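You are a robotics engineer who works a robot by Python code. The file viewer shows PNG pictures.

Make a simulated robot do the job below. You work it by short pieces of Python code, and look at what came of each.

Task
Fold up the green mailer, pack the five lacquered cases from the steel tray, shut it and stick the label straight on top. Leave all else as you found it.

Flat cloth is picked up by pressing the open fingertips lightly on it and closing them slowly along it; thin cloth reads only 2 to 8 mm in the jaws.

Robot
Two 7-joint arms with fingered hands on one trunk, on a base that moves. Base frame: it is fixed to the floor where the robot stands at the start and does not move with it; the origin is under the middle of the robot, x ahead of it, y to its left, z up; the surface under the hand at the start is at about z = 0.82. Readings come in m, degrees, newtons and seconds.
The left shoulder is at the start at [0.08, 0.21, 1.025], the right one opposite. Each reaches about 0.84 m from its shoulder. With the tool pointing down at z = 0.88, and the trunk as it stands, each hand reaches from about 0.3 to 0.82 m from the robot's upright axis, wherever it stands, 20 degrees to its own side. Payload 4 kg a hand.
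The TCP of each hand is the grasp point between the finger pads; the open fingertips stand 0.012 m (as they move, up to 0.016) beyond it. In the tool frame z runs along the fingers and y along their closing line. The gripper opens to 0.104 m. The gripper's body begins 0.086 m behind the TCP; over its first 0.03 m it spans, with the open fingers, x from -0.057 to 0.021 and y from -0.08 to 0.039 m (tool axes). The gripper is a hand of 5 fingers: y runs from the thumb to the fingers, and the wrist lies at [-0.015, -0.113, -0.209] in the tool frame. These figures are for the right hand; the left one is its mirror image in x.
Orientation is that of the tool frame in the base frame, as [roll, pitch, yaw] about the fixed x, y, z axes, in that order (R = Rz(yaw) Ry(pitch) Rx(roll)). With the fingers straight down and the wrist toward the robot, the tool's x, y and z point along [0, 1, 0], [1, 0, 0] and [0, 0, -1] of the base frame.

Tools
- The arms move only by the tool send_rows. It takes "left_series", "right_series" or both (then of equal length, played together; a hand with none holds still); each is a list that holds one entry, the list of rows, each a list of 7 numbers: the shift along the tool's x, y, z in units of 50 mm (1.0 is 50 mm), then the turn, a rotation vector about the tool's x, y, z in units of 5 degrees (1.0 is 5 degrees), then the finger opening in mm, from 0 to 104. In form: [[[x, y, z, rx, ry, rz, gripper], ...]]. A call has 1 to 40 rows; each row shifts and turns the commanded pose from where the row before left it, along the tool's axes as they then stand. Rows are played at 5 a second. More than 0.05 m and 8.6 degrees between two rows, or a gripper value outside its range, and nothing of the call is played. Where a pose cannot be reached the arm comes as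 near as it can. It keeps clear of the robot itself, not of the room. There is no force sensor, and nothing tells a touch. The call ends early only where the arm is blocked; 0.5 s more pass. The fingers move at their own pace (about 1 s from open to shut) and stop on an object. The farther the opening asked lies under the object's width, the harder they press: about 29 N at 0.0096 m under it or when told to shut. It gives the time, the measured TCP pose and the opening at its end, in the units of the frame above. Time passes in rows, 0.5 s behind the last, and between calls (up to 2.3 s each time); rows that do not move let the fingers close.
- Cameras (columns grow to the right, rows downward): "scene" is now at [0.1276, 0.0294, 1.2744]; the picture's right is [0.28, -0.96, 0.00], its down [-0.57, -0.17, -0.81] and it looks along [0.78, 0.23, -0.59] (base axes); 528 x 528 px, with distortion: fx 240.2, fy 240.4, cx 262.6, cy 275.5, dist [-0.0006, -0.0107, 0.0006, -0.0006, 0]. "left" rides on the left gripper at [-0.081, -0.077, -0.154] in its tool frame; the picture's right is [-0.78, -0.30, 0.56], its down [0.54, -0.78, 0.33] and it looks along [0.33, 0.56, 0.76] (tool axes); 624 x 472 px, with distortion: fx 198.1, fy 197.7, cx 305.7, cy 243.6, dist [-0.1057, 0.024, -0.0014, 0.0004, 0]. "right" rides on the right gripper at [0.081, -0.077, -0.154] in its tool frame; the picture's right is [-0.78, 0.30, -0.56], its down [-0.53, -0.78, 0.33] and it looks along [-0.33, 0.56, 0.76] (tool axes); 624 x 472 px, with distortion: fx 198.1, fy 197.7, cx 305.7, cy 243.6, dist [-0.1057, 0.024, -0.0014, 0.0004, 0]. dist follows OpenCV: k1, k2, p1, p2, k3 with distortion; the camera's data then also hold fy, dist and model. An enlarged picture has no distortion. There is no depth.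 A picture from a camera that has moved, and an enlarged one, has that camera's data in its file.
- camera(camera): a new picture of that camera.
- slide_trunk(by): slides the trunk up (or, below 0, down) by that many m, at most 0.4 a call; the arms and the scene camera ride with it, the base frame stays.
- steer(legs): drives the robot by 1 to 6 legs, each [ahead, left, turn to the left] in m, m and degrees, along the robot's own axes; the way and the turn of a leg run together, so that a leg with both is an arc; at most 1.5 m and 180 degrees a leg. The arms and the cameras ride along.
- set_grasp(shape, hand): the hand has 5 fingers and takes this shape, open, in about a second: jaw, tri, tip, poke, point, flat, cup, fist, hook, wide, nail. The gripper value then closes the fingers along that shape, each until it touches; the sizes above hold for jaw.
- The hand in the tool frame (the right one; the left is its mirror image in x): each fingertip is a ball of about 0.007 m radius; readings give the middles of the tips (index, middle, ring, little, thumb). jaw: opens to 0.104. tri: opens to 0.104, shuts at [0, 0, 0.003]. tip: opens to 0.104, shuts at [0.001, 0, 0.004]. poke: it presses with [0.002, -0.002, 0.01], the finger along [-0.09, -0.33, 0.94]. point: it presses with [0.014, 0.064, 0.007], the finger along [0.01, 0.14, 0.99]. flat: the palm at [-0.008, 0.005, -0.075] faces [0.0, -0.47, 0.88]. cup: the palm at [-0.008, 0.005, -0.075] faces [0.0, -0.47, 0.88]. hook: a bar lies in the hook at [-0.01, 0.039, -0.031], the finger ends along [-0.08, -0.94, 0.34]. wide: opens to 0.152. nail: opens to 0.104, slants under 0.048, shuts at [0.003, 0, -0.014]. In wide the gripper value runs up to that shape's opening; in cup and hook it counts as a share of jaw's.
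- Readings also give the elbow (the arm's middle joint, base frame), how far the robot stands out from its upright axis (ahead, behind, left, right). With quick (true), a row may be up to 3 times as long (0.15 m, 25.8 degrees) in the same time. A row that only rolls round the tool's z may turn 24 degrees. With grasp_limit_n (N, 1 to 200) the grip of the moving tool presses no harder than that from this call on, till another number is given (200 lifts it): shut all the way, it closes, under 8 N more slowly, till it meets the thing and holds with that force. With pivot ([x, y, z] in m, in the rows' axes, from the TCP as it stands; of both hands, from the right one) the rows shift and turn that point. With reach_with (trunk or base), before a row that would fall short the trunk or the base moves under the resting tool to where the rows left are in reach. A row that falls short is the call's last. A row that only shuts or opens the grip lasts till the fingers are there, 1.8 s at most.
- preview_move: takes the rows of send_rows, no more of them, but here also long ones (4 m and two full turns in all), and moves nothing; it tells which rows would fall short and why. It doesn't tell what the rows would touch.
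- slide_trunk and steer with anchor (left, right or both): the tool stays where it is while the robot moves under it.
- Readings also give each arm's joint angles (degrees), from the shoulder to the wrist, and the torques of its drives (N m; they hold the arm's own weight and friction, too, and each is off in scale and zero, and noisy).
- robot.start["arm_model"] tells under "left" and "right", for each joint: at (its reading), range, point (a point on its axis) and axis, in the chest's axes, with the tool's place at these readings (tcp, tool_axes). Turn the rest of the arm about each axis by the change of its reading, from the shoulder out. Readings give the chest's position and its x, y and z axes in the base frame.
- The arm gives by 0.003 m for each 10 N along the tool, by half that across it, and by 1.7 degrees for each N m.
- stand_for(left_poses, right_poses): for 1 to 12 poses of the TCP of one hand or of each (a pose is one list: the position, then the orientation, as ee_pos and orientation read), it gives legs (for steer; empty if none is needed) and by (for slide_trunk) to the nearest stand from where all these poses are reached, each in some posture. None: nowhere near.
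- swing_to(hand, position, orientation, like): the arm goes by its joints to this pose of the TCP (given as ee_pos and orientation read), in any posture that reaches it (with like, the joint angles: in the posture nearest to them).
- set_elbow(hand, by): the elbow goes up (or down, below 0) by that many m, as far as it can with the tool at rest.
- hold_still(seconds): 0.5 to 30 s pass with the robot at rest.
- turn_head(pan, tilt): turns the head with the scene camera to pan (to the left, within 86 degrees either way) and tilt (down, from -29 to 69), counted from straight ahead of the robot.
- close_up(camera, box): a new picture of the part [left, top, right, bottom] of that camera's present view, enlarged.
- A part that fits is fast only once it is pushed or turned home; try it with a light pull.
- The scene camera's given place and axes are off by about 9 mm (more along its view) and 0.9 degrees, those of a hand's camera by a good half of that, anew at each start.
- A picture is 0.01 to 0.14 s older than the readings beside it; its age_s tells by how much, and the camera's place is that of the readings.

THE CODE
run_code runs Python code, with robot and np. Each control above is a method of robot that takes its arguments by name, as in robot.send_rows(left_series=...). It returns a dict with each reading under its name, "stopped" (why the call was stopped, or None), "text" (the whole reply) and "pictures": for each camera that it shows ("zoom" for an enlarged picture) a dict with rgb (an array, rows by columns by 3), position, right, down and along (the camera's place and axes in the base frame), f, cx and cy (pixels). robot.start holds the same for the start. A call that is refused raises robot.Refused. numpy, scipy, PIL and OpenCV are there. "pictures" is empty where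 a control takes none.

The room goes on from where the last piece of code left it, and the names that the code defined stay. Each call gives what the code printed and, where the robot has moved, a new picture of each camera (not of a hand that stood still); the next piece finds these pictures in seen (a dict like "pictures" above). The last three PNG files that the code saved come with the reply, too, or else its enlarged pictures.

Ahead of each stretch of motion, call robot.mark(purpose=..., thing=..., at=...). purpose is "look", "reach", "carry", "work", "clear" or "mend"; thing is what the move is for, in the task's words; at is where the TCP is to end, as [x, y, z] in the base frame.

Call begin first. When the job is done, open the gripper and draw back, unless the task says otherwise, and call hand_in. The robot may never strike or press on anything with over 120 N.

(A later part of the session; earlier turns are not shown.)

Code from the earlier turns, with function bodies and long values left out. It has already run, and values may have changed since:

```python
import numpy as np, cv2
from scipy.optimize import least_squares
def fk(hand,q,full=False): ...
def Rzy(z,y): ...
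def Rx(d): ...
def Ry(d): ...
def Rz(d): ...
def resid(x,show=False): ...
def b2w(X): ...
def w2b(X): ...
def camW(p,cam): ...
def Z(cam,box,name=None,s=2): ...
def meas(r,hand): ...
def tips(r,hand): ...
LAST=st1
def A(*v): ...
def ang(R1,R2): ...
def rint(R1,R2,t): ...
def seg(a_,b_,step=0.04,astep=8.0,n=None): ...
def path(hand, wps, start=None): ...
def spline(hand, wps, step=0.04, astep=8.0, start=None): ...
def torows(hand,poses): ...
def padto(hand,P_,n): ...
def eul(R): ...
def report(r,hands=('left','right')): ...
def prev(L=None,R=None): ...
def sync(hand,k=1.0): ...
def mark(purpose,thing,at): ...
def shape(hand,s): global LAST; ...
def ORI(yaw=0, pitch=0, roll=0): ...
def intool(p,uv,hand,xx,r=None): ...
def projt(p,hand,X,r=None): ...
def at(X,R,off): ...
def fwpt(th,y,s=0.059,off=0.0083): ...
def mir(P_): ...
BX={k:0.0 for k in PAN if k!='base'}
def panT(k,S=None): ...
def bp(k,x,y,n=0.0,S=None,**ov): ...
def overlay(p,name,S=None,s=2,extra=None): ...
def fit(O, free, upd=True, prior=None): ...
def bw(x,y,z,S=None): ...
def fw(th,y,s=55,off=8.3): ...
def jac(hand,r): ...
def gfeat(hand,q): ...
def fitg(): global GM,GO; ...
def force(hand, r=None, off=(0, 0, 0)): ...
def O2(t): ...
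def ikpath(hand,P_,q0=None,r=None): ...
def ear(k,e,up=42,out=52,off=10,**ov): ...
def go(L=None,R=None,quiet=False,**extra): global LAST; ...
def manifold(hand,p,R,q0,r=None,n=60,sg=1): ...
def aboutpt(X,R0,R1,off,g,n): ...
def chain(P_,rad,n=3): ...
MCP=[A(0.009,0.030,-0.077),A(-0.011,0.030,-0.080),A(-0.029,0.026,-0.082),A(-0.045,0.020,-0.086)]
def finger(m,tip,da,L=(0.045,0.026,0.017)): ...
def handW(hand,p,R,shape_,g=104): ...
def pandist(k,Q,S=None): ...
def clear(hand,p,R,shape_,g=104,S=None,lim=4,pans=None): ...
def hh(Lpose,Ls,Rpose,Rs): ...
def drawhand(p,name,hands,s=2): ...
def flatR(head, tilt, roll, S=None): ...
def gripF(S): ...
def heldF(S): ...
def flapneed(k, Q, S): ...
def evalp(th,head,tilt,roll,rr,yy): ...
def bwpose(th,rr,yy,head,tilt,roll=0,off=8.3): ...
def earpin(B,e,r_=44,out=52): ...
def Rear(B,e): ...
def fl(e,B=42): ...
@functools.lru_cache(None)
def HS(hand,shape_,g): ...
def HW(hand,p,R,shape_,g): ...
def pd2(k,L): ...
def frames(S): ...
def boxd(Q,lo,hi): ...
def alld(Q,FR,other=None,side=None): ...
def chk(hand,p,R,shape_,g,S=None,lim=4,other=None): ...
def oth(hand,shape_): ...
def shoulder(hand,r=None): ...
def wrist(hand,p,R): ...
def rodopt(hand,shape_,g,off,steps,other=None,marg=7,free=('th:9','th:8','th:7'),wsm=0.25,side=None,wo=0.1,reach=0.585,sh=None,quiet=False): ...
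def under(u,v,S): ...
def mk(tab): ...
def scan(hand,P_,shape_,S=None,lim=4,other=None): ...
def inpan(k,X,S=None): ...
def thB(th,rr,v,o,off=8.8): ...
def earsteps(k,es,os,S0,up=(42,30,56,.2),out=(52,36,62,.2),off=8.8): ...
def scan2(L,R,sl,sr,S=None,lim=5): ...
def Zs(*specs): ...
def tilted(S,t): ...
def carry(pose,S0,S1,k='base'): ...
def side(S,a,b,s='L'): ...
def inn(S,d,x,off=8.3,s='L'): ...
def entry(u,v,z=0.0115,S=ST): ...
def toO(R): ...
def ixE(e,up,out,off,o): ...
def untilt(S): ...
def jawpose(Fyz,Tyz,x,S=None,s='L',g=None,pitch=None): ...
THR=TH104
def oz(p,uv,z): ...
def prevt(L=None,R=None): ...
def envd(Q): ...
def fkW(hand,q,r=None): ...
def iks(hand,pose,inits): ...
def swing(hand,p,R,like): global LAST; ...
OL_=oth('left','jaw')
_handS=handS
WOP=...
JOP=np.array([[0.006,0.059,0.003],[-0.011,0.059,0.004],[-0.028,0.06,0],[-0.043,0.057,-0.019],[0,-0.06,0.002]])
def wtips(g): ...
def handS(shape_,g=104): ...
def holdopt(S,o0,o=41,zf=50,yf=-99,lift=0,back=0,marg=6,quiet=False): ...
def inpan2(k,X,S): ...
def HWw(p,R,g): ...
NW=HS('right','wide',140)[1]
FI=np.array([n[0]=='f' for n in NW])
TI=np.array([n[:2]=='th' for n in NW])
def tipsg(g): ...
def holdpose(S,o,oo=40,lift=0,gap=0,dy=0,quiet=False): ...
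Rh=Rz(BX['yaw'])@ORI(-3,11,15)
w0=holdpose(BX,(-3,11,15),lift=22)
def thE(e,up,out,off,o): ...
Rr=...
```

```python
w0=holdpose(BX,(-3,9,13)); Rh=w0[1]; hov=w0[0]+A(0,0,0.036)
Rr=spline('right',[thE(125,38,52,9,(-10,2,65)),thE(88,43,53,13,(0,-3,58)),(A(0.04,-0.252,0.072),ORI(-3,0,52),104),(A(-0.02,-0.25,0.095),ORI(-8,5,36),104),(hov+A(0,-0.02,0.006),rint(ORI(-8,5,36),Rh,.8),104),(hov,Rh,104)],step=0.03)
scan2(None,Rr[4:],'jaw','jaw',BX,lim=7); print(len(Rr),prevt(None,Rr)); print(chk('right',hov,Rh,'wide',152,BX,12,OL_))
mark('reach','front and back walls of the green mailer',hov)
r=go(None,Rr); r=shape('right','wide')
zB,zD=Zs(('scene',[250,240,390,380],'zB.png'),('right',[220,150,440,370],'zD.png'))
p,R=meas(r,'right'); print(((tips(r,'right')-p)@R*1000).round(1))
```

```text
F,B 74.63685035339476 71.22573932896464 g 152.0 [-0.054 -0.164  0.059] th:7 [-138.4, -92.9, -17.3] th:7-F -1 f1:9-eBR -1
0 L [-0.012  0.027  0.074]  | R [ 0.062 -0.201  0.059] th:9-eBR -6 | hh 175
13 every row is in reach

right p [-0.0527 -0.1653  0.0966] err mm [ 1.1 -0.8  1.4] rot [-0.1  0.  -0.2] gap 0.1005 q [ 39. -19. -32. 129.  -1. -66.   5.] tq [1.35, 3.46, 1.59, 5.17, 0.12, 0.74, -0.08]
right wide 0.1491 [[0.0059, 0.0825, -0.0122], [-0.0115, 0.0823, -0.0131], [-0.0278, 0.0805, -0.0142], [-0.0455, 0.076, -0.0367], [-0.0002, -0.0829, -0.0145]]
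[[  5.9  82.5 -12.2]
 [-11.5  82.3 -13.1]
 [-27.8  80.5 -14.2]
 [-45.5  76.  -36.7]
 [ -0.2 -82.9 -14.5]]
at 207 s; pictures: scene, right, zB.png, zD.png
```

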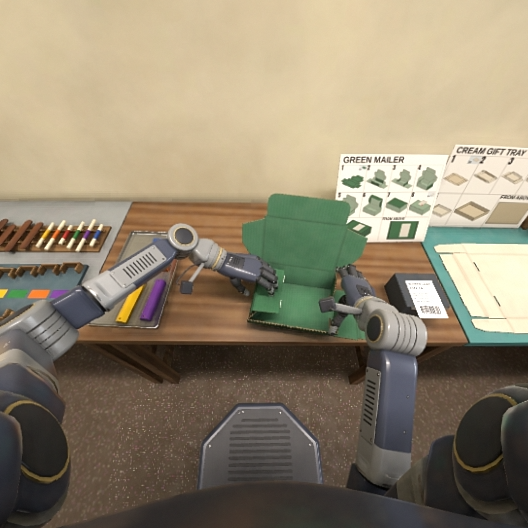

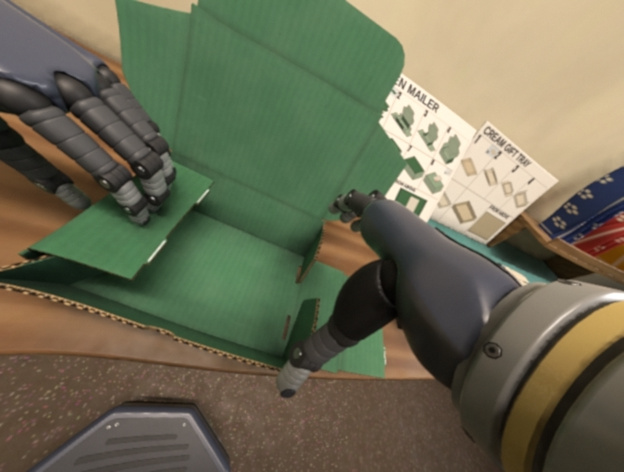

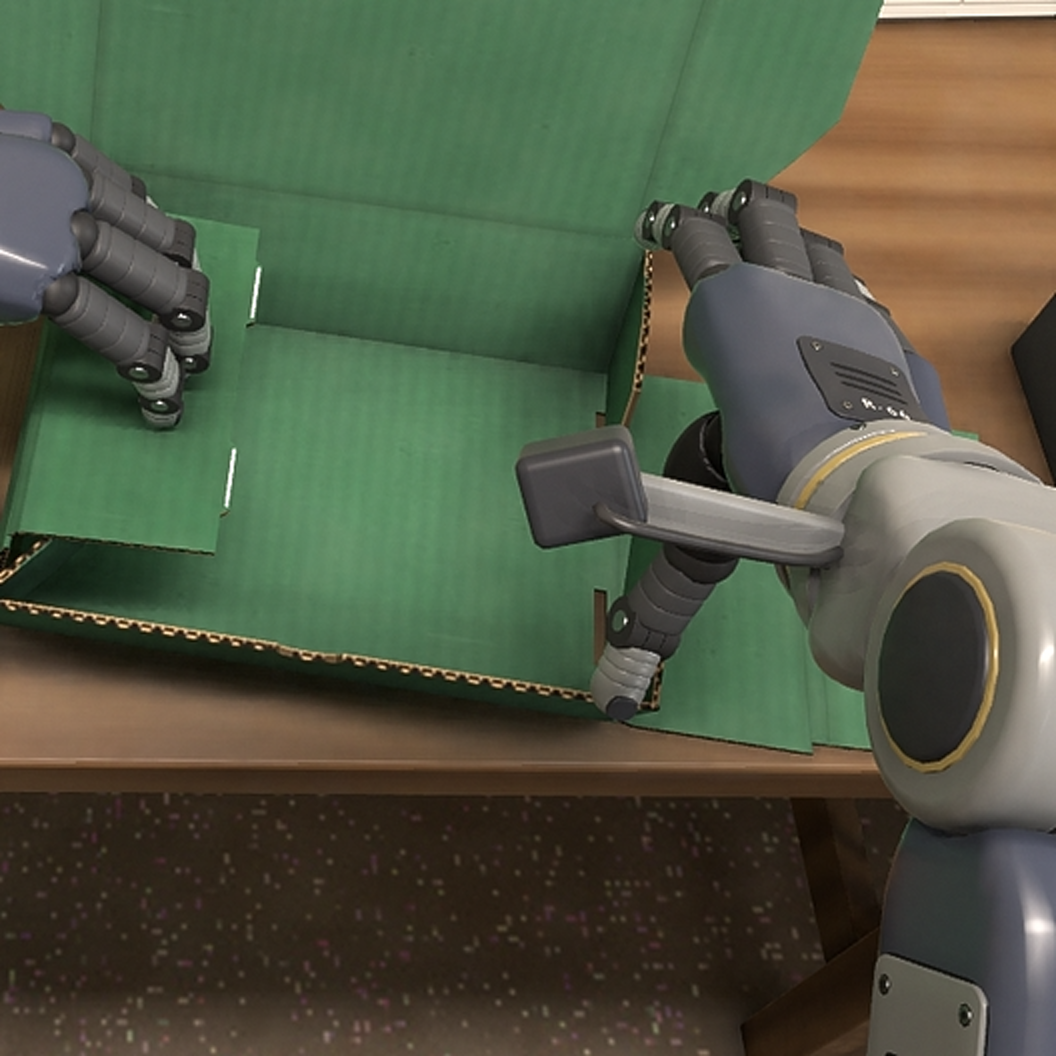

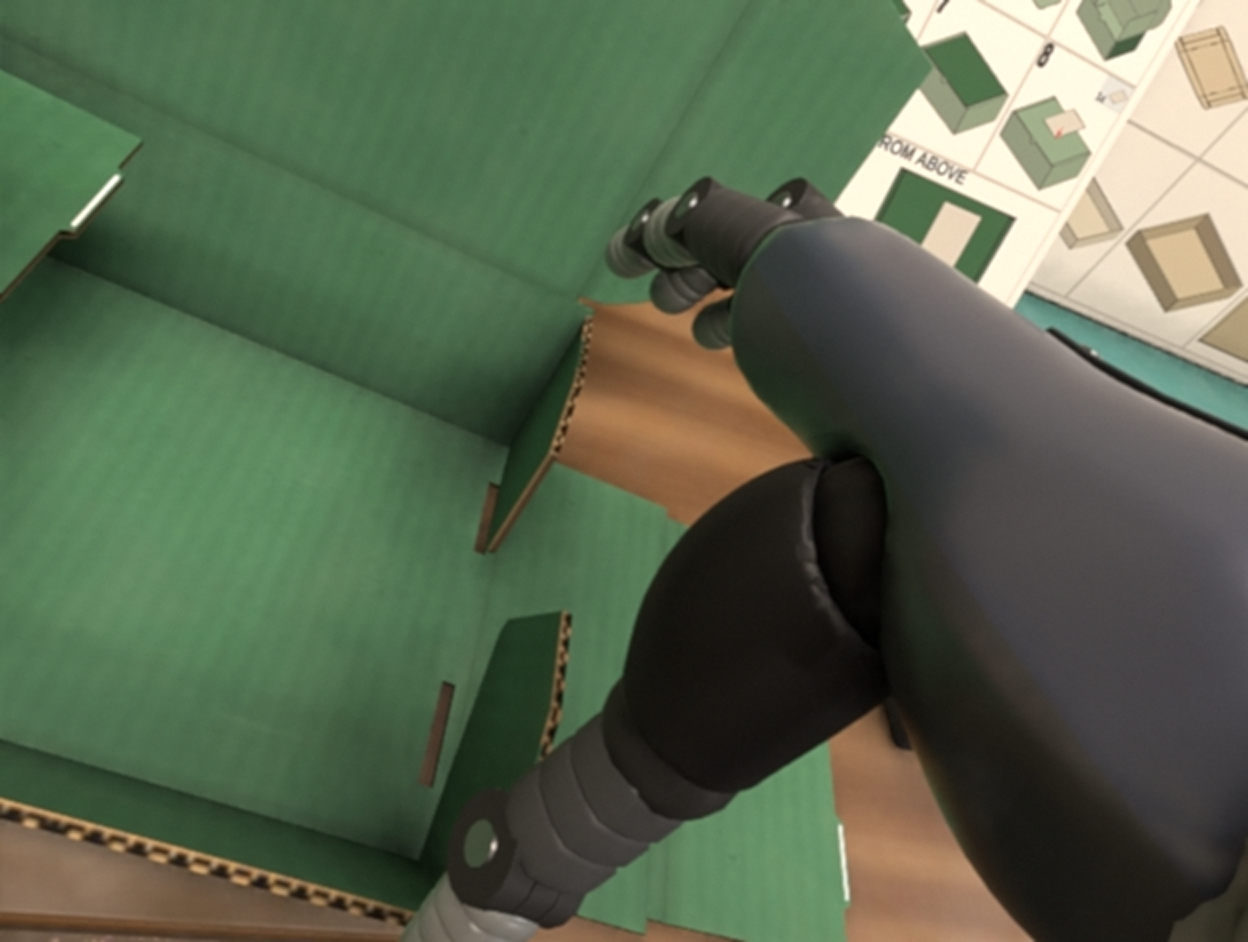

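```python
WOP=np.array([[5.9,82.5,-12.2],[-11.5,82.3,-13.1],[-27.8,80.5,-14.2],[-45.5,76,-36.7],[-0.2,-82.9,-14.5]])/1000; HS.cache_clear()
O=[(zD,(553,457),'eBR',(126.5,-185)),(zD,(492,550),'eBR',(78.5,-184)),(zD,(589,318),'eBR',(141,-116)),(zD,(578,380),'eBR',(139,-161),(141,-115)),(zD,(508,446),'base',(73.5,-114)),(zD,(568,613),'eFR',(-125.4,-185)),(zD,(420,859),'base',(-73.5,-114)),(zD,(100,832),'F',(-143,-50),(-143,-60)),(zD,(492,484),'base',(51.5,-112,1.25)),(zD,(482,552),'base',(27.5,-112,1.25)),(zD,(447,684),'base',(-27.5,-112,1.25)),(zD,(428,785),'base',(-51.5,-112,1.25)),(zD,(932,66),'dR',(206,-167)),
(zB,(637,392),'eBR',(126.5,-185)),(zB,(647,300),'eBR',(139,-161),(141,-115)),(zB,(657,704),'F',(-143,-115)),(zB,(812,752),'sR',(-75.5,-188)),(zB,(841,119),'dR',(180,-152)),(zB,(100,617),'F',(-143,60),(-143,50))]
fit(O,['x','y','yaw','B','F','eBR','eFR'])
overlay(zD,'o2.png')
print([inpan('eBR',t) for t in tips(r,'right')[:3]],inpan('F',tips(r,'right')[4]))
for F_,B_ in[(BX['F'],BX['B']),(82,80),(90,90)]: w=holdpose(dict(BX,F=F_,B=B_),(-3,9,13),oo=42)
```

```text
{'x': -8.5, 'y': -76.4, 'yaw': -10.8, 'B': 73.4, 'F': 68.8, 'eBR': 97.5, 'eFR': 88.7} res mm [ 3.1  1.7  2.8  1.2  2.8  1.   5.9  0.6  3.7  6.3  3.2  9.4 71.8  3.9  2.6  2.9  3.9 31.3  0.4]
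[array([ 184.2, -172.2,    8.9]), array([ 181. , -170.1,   -8.1]), array([ 177.5, -169.6,  -24.2])] [-178.   -93.     1.3]
F,B 68.7640762945489 73.40969606497097 g 152.0 [-0.048 -0.159  0.06 ] th:8 [-141.5, -84.5, -8.8] th:8-F -5 f1:9-eBR -1
F,B 82 80 g 133.5 [-0.05  -0.161  0.067] th:7 [-136.7, -86.2, -15.5] th:7-F 0 f1:9-eBR -1
F,B 90 90 g 108.5 [-0.053 -0.164  0.07 ] th:7 [-131.8, -88.5, -13.4] th:7-F -0 f1:9-eBR -1
at 207 s; pictures: o2.png
```

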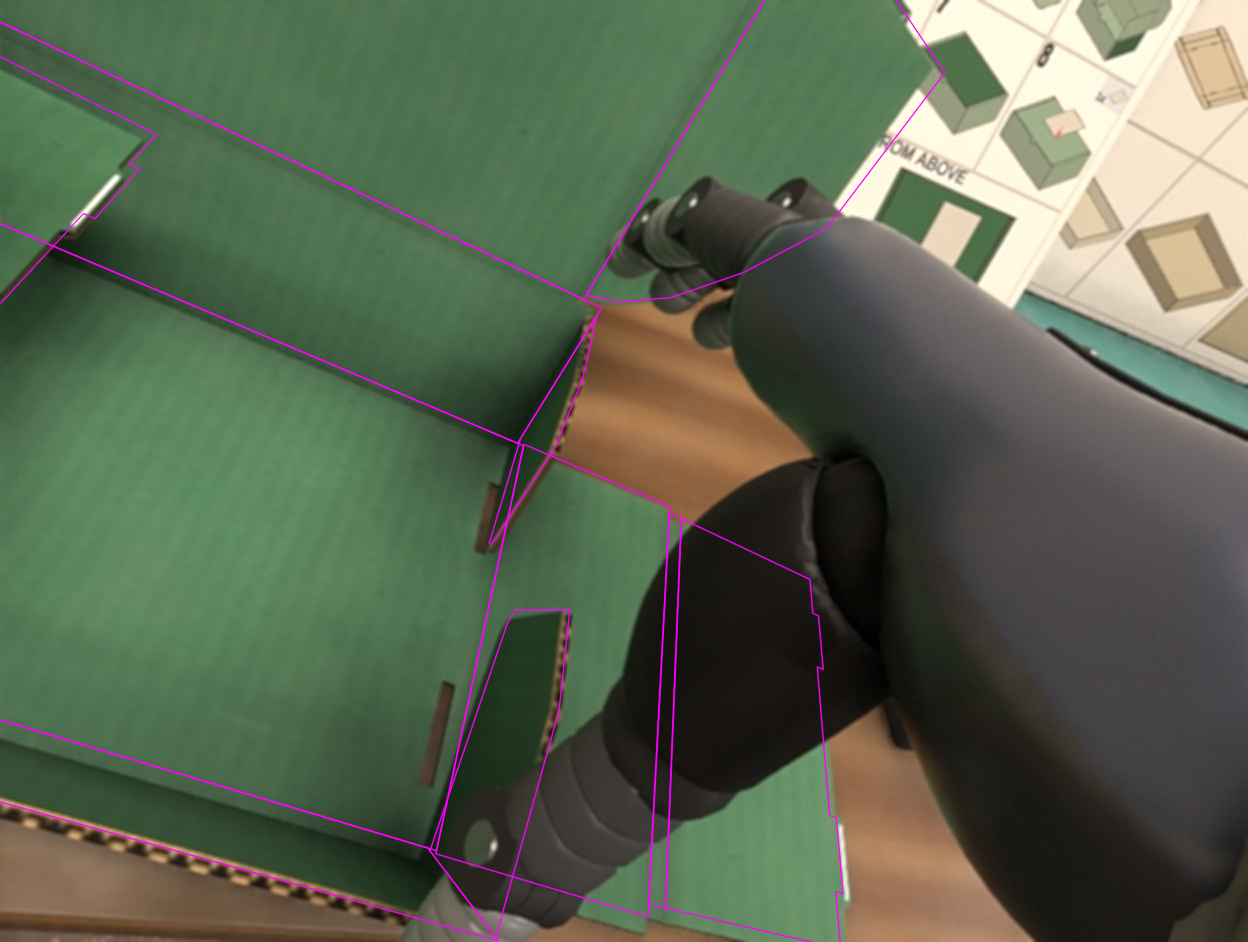

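```python
O[12]=(zD,(932,66),'dR',(261.5,-167)); O[17]=(zB,(841,119),'dR',(206,-167))
BX.update(x=-14.6,y=-72.4,yaw=-9.9,B=71,F=74)
fit(O,['x','y','yaw','B','F','eBR','eFR'])
overlay(zD,'o2.png'); overlay(zB,'o1.png')
print([inpan('eBR',t) for t in tips(r,'right')[:3]],inpan('F',tips(r,'right')[4]))
for F_,B_ in[(BX['F'],BX['B']),(82,80),(90,90)]: w=holdpose(dict(BX,F=F_,B=B_),(-3,9,13),oo=42)
```

```text
{'x': -13.5, 'y': -73.1, 'yaw': -10.1, 'B': 72.1, 'F': 73.1, 'eBR': 95.6, 'eFR': 85.8} res mm [1.6 2.4 0.8 0.1 1.7 0.  1.3 0.5 2.5 3.  3.  4.4 1.1 2.1 0.8 1.3 0.8 2.6 0.4]
[array([ 184.2, -169.9,    7.9]), array([ 181. , -168.5,   -9.2]), array([ 177.4, -168.7,  -25.2])] [-176.5  -94.2   -2.2]
F,B 73.06947011316706 72.09409708258829 g 152.0 [-0.05  -0.158  0.06 ] th:8 [-140.6, -85.8, -12.0] th:8-F -2 f1:9-eBR -1
F,B 82 80 g 133.0 [-0.054 -0.16   0.067] th:7 [-136.8, -87.6, -15.2] th:7-F -0 f1:9-eBR -1
F,B 90 90 g 108.0 [-0.057 -0.162  0.07 ] th:7 [-131.8, -89.9, -13.1] th:7-F -0 f1:9-eBR -1
at 207 s; pictures: o2.png, o1.png
```

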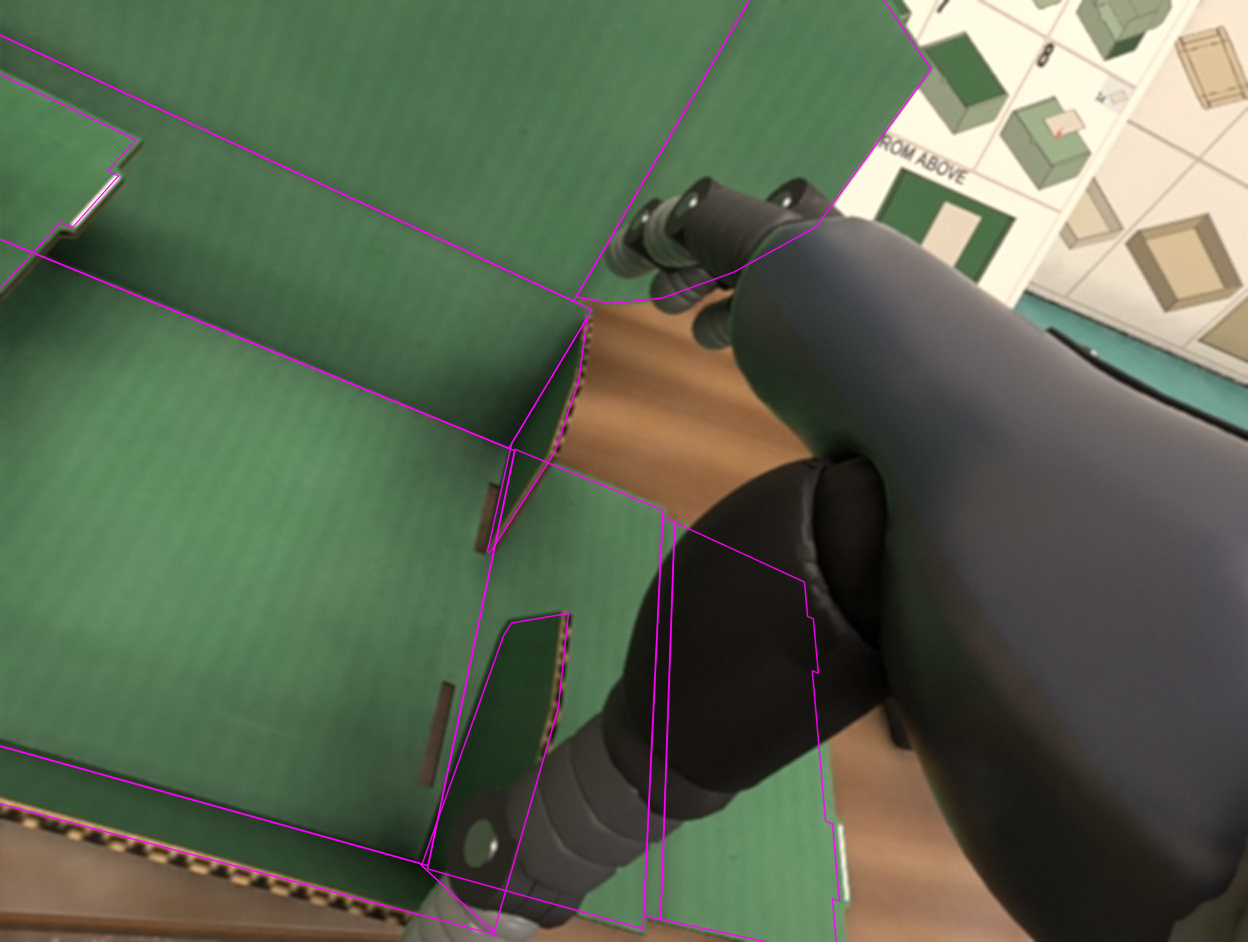

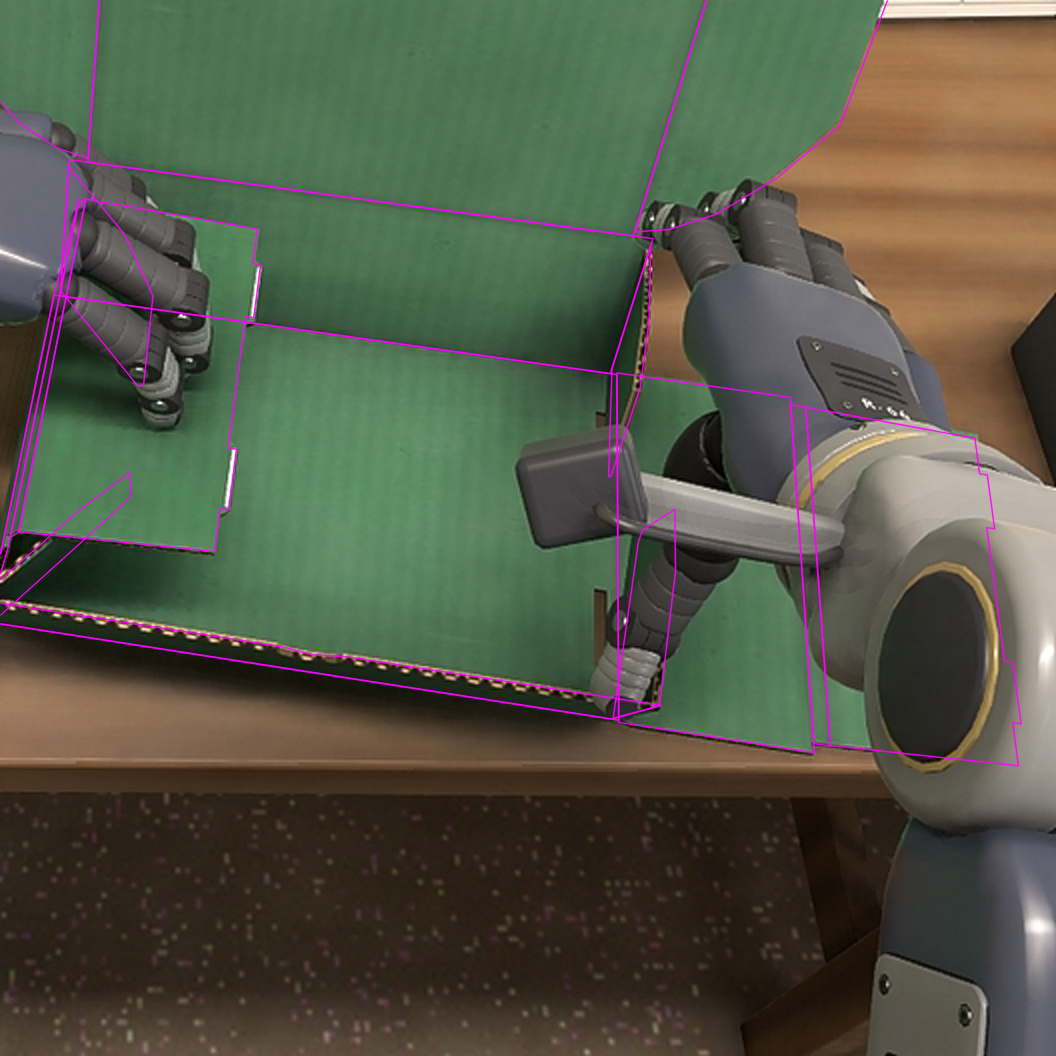

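```python
ex_=Rz(BX['yaw'])@A(1,0,0); ey_=Rz(BX['yaw'])@A(0,1,0)
def midpose(S,o,g,oo=42,lift=0,dx=0,dy=0):
    Tt=bp('eBR',74.7+64.5,-(115+oo),0,S=S)+0.007*(panT('B',S)[0]@A(1,0,0))+A(0,0,lift/1000)+(dx*ex_+dy*ey_)/1000
    R=Rz(S['yaw'])@ORI(*o); return at(Tt,R,tipsg(g)[1]),R,g
err=A(0.001,-0.0008,0.0012)
Ws=[midpose(BX,(-3,14,12),152,lift=22,dx=-9),midpose(BX,(-3,15,12),152,lift=9,dx=-6),midpose(BX,(-3,13.5,12),152,lift=3,dx=0),midpose(BX,(-3,12.5,12),152,lift=-1.5)]
for w in Ws: print(w[0].round(3),inpan('F',w[0]+w[1]@WOP[4]),chk('right',w[0],w[1],'wide',152,BX,5,OL_))
Rr=spline('right',[(p-err,R,g) for p,R,g in Ws],step=0.008); print(len(Rr),prevt(None,Rr))
mark('reach','front and back walls of the green mailer',Ws[-1][0])
r=go(None,Rr); print(force('right'),force('left'))
zB,zD=Zs(('scene',[270,240,370,340],'zB.png'),('right',[280,160,400,280],'zD.png'))
print([inpan('eBR',t) for t in tips(r,'right')[:3]],inpan('F',tips(r,'right')[4]))
```

```text
[-0.056 -0.156  0.075] [-150.   -83.4  -15.6] 
[-0.053 -0.156  0.061] [-133.8  -82.9  -16.6] th:7-F -3
[-0.048 -0.157  0.057] [-130.6  -83.7  -12.4] th:7-F -8 f1:9-eBR 2
[-0.048 -0.157  0.054] [-129.1  -84.3  -13.5] th:6-F -8 f1:9-eBR -3
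6 every row is in reach
right p [-0.0533 -0.1557  0.0609] err mm [-3.8  0.9  8.3] rot [0.3 1.1 0.3] gap 0.1523 q [ 30. -24. -25. 124.  -4. -53.   8.] tq [1.42, 1.88, 2.12, 1.29, -0.66, 0.79, -0.4]
[ 12.   -2.2 -14.7] [ -1.4   0.4 -14.9]
[array([ 154.1, -165.2,   17.9]), array([ 149.3, -162. ,    1.4]), array([ 149.4, -160.5,  -15.8])] [-141.1  -80.4  -17.6]
at 209 s; pictures: scene, right, zB.png, zD.png
```

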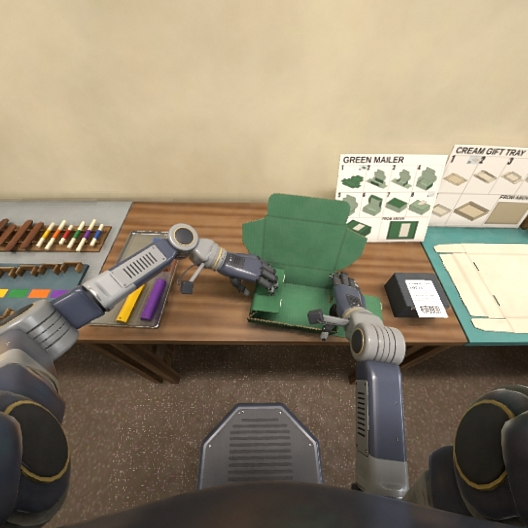

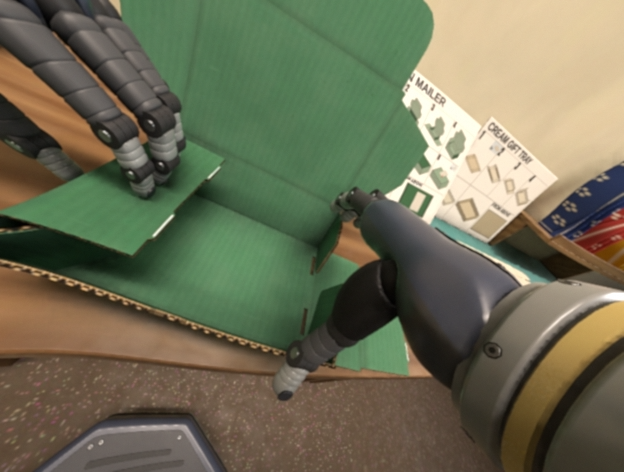

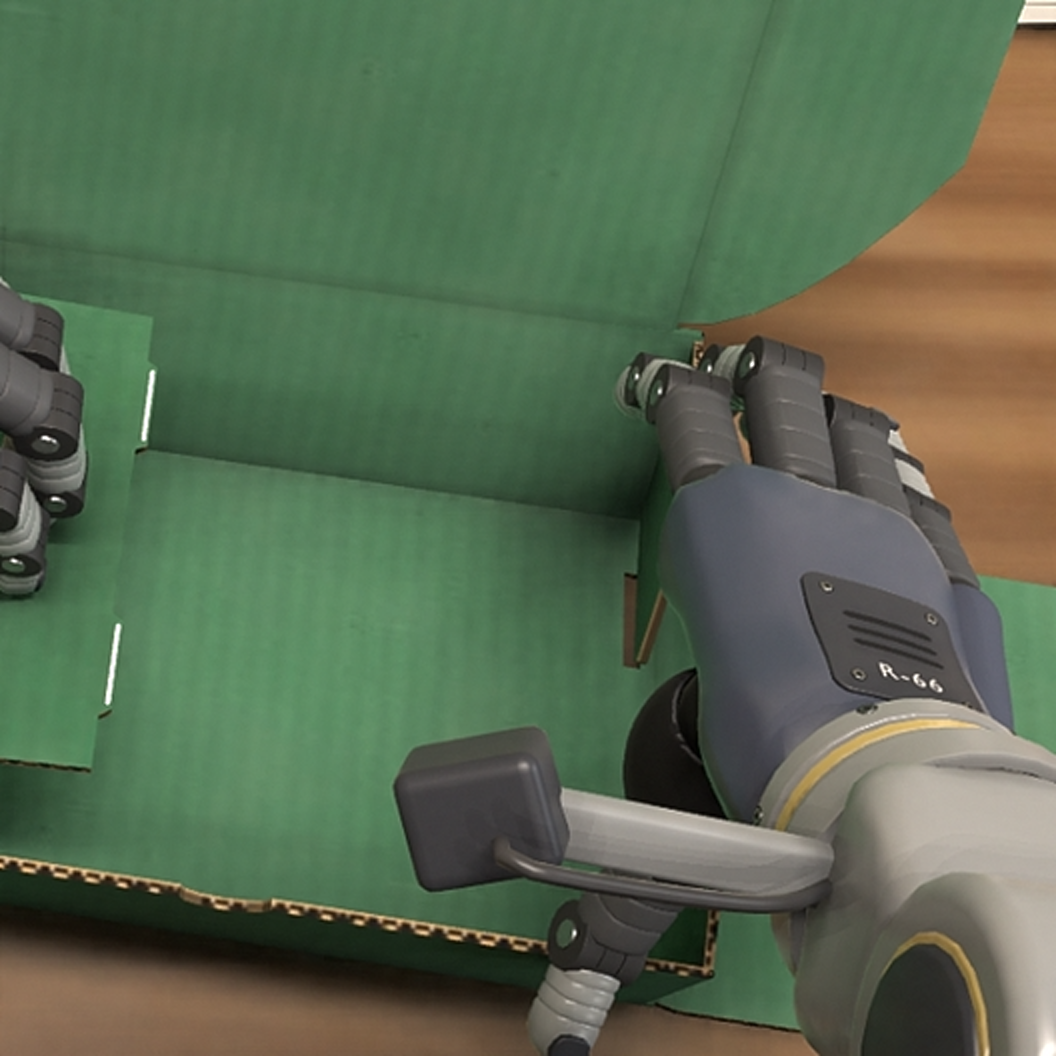

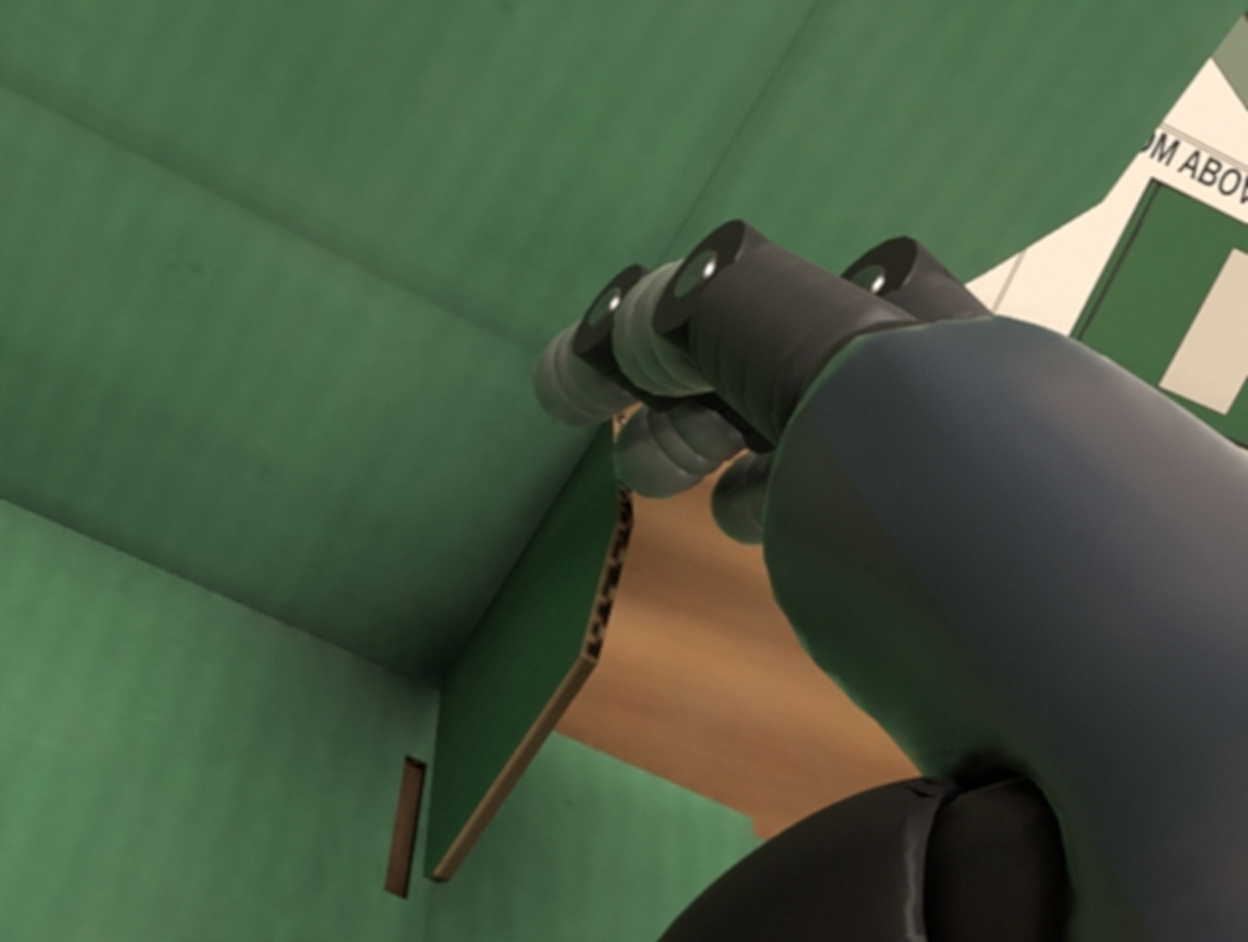

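```python
pl,Rl=meas(LAST,'left'); print([inpan('base',t) for t in tips(LAST,'left')],toO(Rl))
L=path('left',[(pl+A(0,0,0.002)+0.002*ey_,Rl,58,None,2),(pl+A(0,0,0.008)+0.014*ey_,Rl,58,None,4)])
mark('mend','left inner wall of the green mailer',L[-1][0])
r=go(L); report(r,('right',)); print(force('right'),force('left'))
zB,zD,zE=Zs(('scene',[220,220,380,380],'zB.png'),('right',[0,120,400,420],'zD.png'),('right',[280,160,400,280],'zE.png'))
print([inpan('eBR',t) for t in tips(r,'right')[:3]],inpan('F',tips(r,'right')[4])); print([inpan('base',t) for t in tips(LAST,'left')])
```

```text
[array([-21.8,  61.2,  82.8]), array([-4.5, 61.2, 82.7]), array([10.6, 62.5, 86.8]), array([26.5, 64.8, 98.7]), array([-17. , 129.5,  57.2])] (np.float64(-99.74609228242142), np.float64(21.600000000000005), np.float64(0.8999999999999949))
left p [-0.0103  0.0392  0.0851] err mm [0.6 1.  2. ] rot [-0.3 -0.2  0.2] gap 0.0589 q [ 41.  56. -87.  76. 114. -63. -81.] tq [-0.03, 9.83, 3.28, 1.77, 0.58, 0.14, -0.08]
right p [-0.0523 -0.1559  0.0623] err mm [-2.8  0.8  9.7] rot [ 0.4  1.2 -0.2] gap 0.1523 q [ 30. -23. -26. 123.  -4. -53.   9.] tq [1.83, 0.52, 3.12, -0.12, -1.41, 0.18, -0.64]
[ 10.5  -4.6 -18. ] [-0.1 -0.5 -2.8]
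[array([ 155.6, -164.6,   17.3]), array([ 150.7, -161.5,    0.8]), array([ 150.8, -160.1,  -16.4])] [-140.8  -84.2  -15.7]
[array([-21.3,  76.3,  93. ]), array([-5.3, 76.4, 92.7]), array([11.1, 77.8, 97.1]), array([ 26.9,  80.2, 109.1]), array([-16.6, 144.5,  67. ])]
at 211 s; pictures: scene, right, left, zB.png, zD.png, zE.png
```

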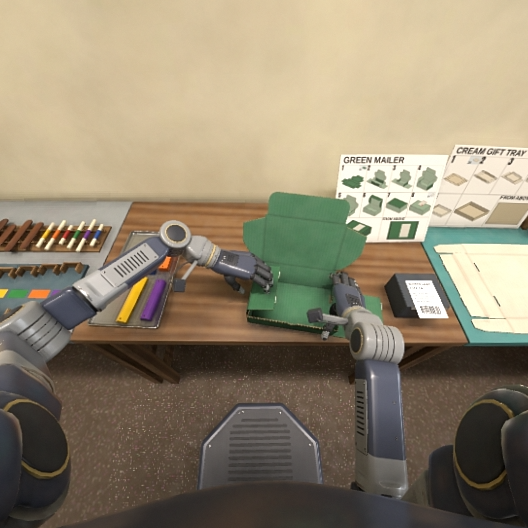

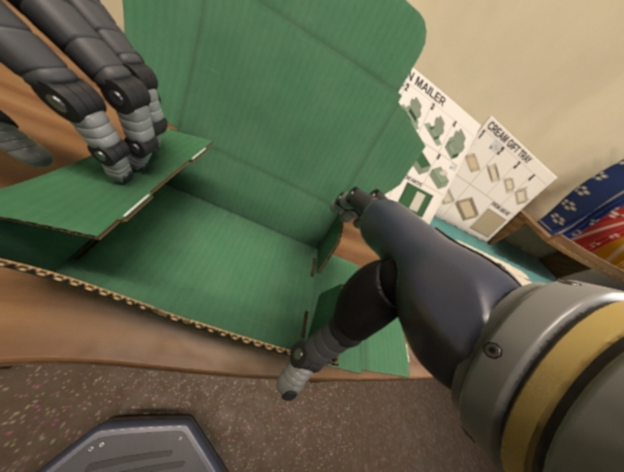

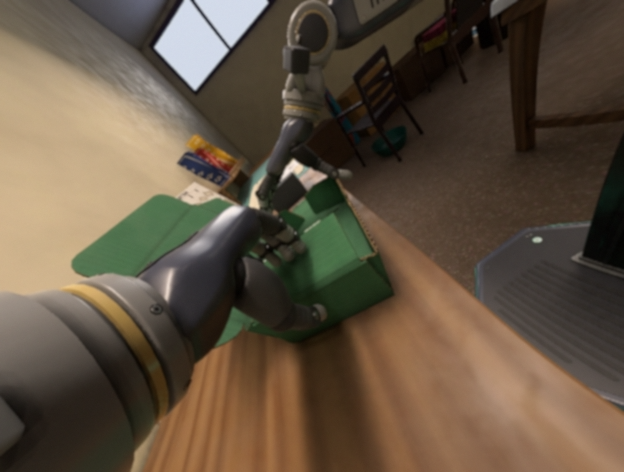

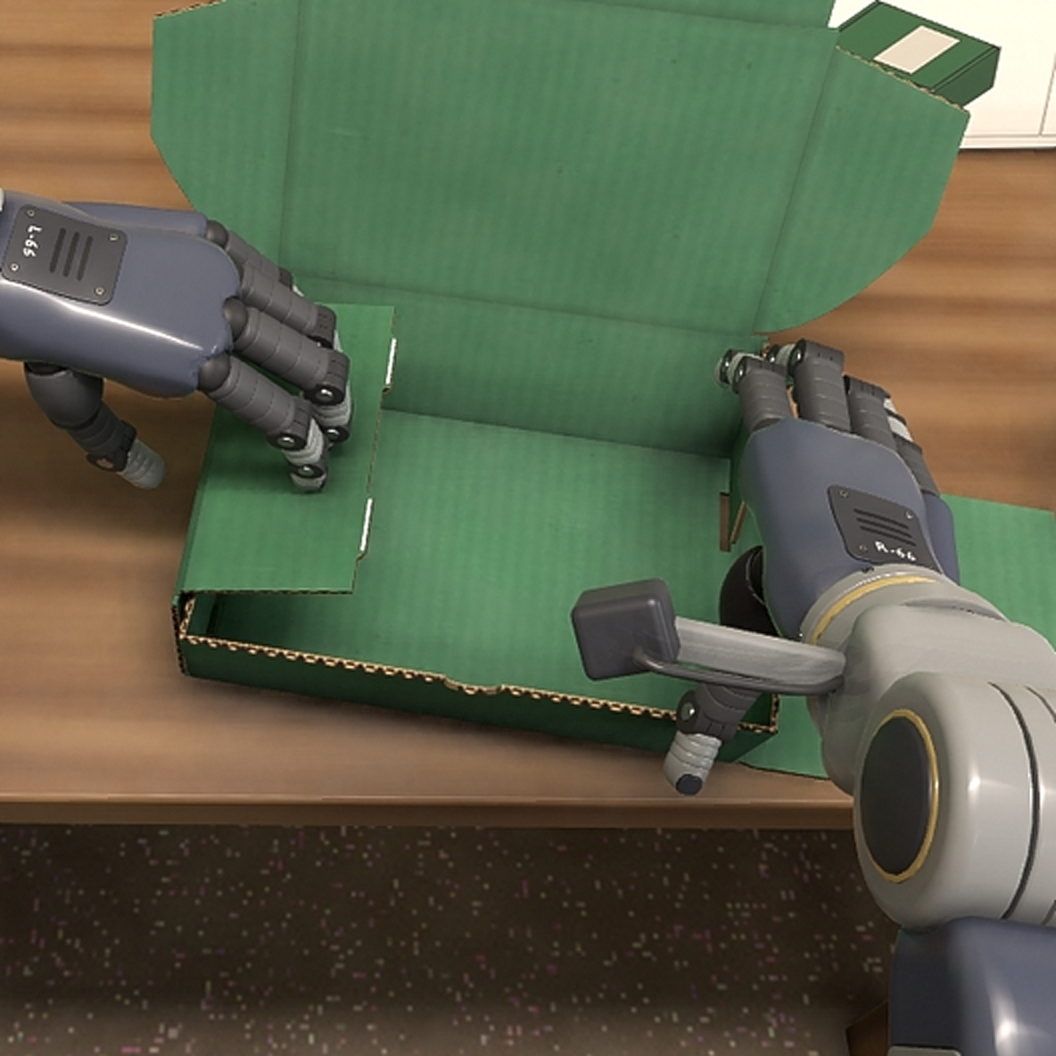

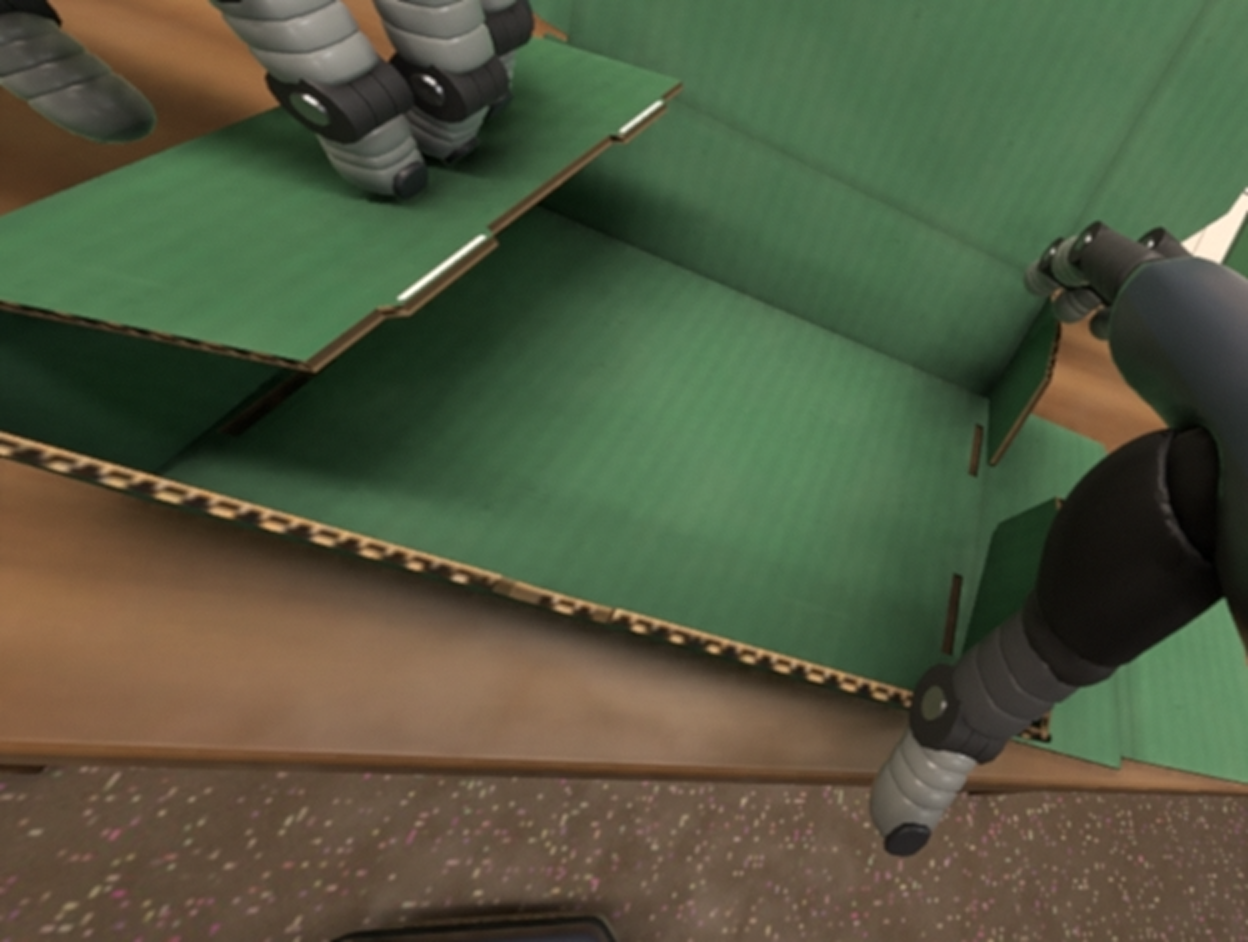

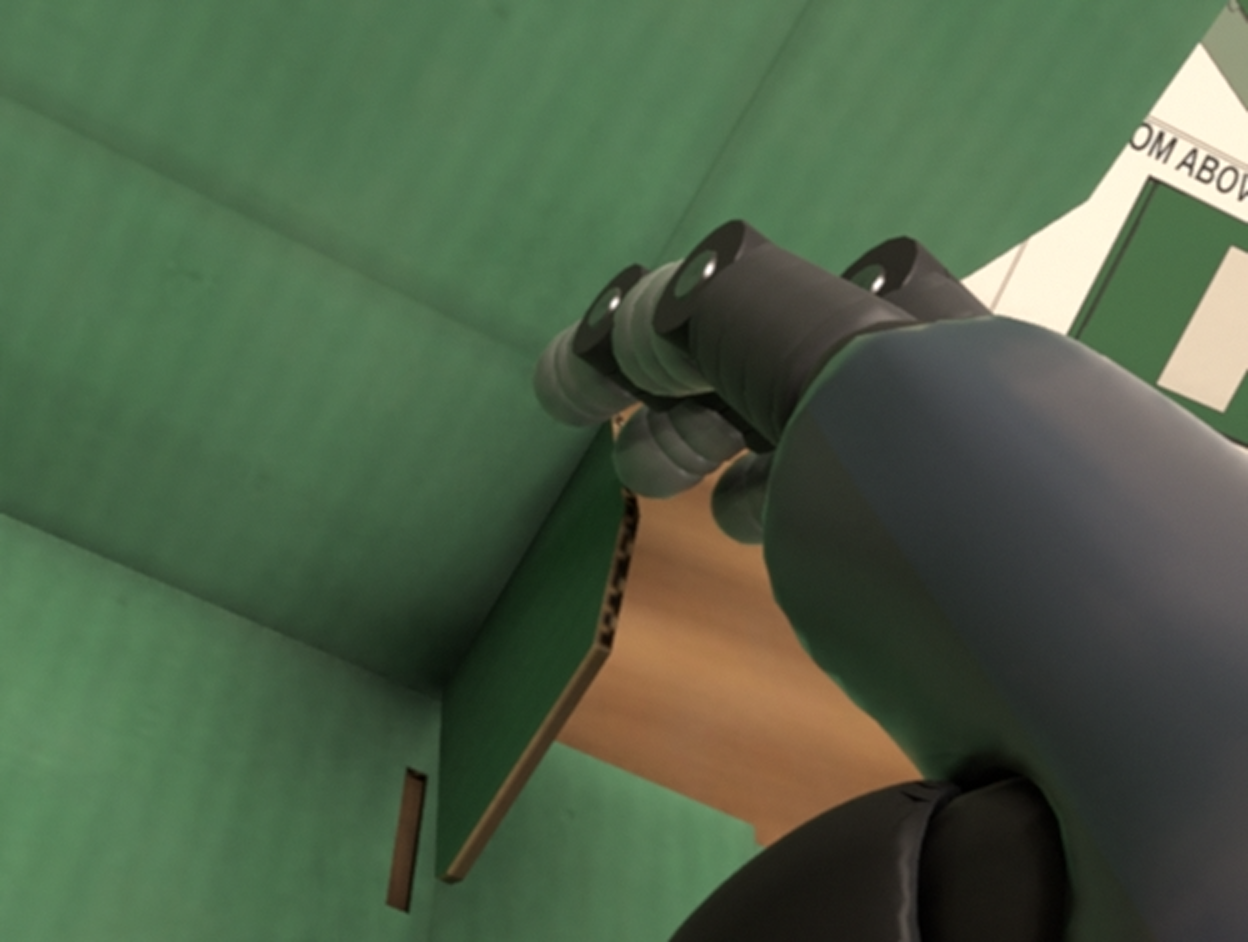

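```python
BX.update(sL=90,pL=28,iL=42,F=78,eFL=95,eBL=90,B=70)
O=[(zB,(351,592),'iL',(-68.4,261)),(zB,(393,307),'iL',(68.4,261)),(zB,(182,592),'iL',(-71.8,194)),(zB,(184,637),'F',(-143,115)),(zB,(184,673),'sL',(-75.5,117.7)),(zB,(776,727),'F',(-143,-115)),(zB,(838,28),'lid',(289.5,-107.5)),(zB,(969,114),'dR',(261.5,-167)),(zB,(155,17),'dL',(261.5,167)),(zB,(729,458),'base',(73.5,-114)),(zB,(738,761),'sR',(-75.5,-117.7)),
(zD,(312,370),'iL',(-68.4,261)),(zD,(682,86),'iL',(68.4,261)),(zD,(1048,738),'F',(-143,-115)),(zD,(1120,767),'sR',(-75.5,-188)),(zD,(994,463),'eBR',(78.5,-184)),(zD,(1060,500),'eFR',(-125.4,-185)),(zD,(200,495),'F',(-143,60),(-143,50)),(zD,(230,424),'eFL',(-77.5,150),(-77.5,160)),
(zE,(605,648),'eBR',(126.5,-185)),(zE,(451,881),'eBR',(78.5,-184)),(zE,(442,699),'base',(73.5,-114)),(zE,(757,843),'sR',(75.5,-188))]
fit(O,['x','y','yaw','B','lid','F','eBR','eFR','eFL','sL','pL','iL'])
overlay(zD,'o2.png')
print(force('right',off=(0,-0.07,-0.03)))
print([inpan('eBR',t) for t in tips(r,'right')[:3]],inpan('F',tips(r,'right')[4]))
p,R=meas(r,'right'); print(((tips(r,'right')-p)@R*1000).round(1)); print(inpan('F',p),toO(R),((bp('F',-143,-85)-p)@R*1000).round(1))
```

```text
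{'x': -13.3, 'y': -72.5, 'yaw': -10.3, 'B': 68.8, 'lid': -0.1, 'F': 79.0, 'eBR': 95.5, 'eFR': 86.2, 'eFL': 103.1, 'sL': 87.1, 'pL': 48.5, 'iL': 32.1} res mm [0.2 0.9 0.4 1.6 1.4 1.4 1.1 1.5 1.2 1.6 1.4 1.1 0.6 1.4 0.4 1.9 0.7 0.1 0.  1.7 0.5 1.3 3.3]
[  5.8  -3.9 -20.1]
[array([ 152.8, -168.9,   16.6]), array([ 148.1, -165.5,    0.1]), array([ 148.1, -164. ,  -17.1])] [-138.7  -85.2  -22.3]
[[  6.6  82.4 -14.9]
 [-10.8  83.  -13.3]
 [-27.6  84.5 -16.8]
 [-46.6  78.7 -37.9]
 [ -1.3 -84.1 -15.2]]
[-124.1  -89.    61.8] (np.float64(-13.546092282421421), np.float64(11.199999999999996), np.float64(12.099999999999998)) [  1.8 -61.9 -18.9]
at 211 s; pictures: o2.png
```

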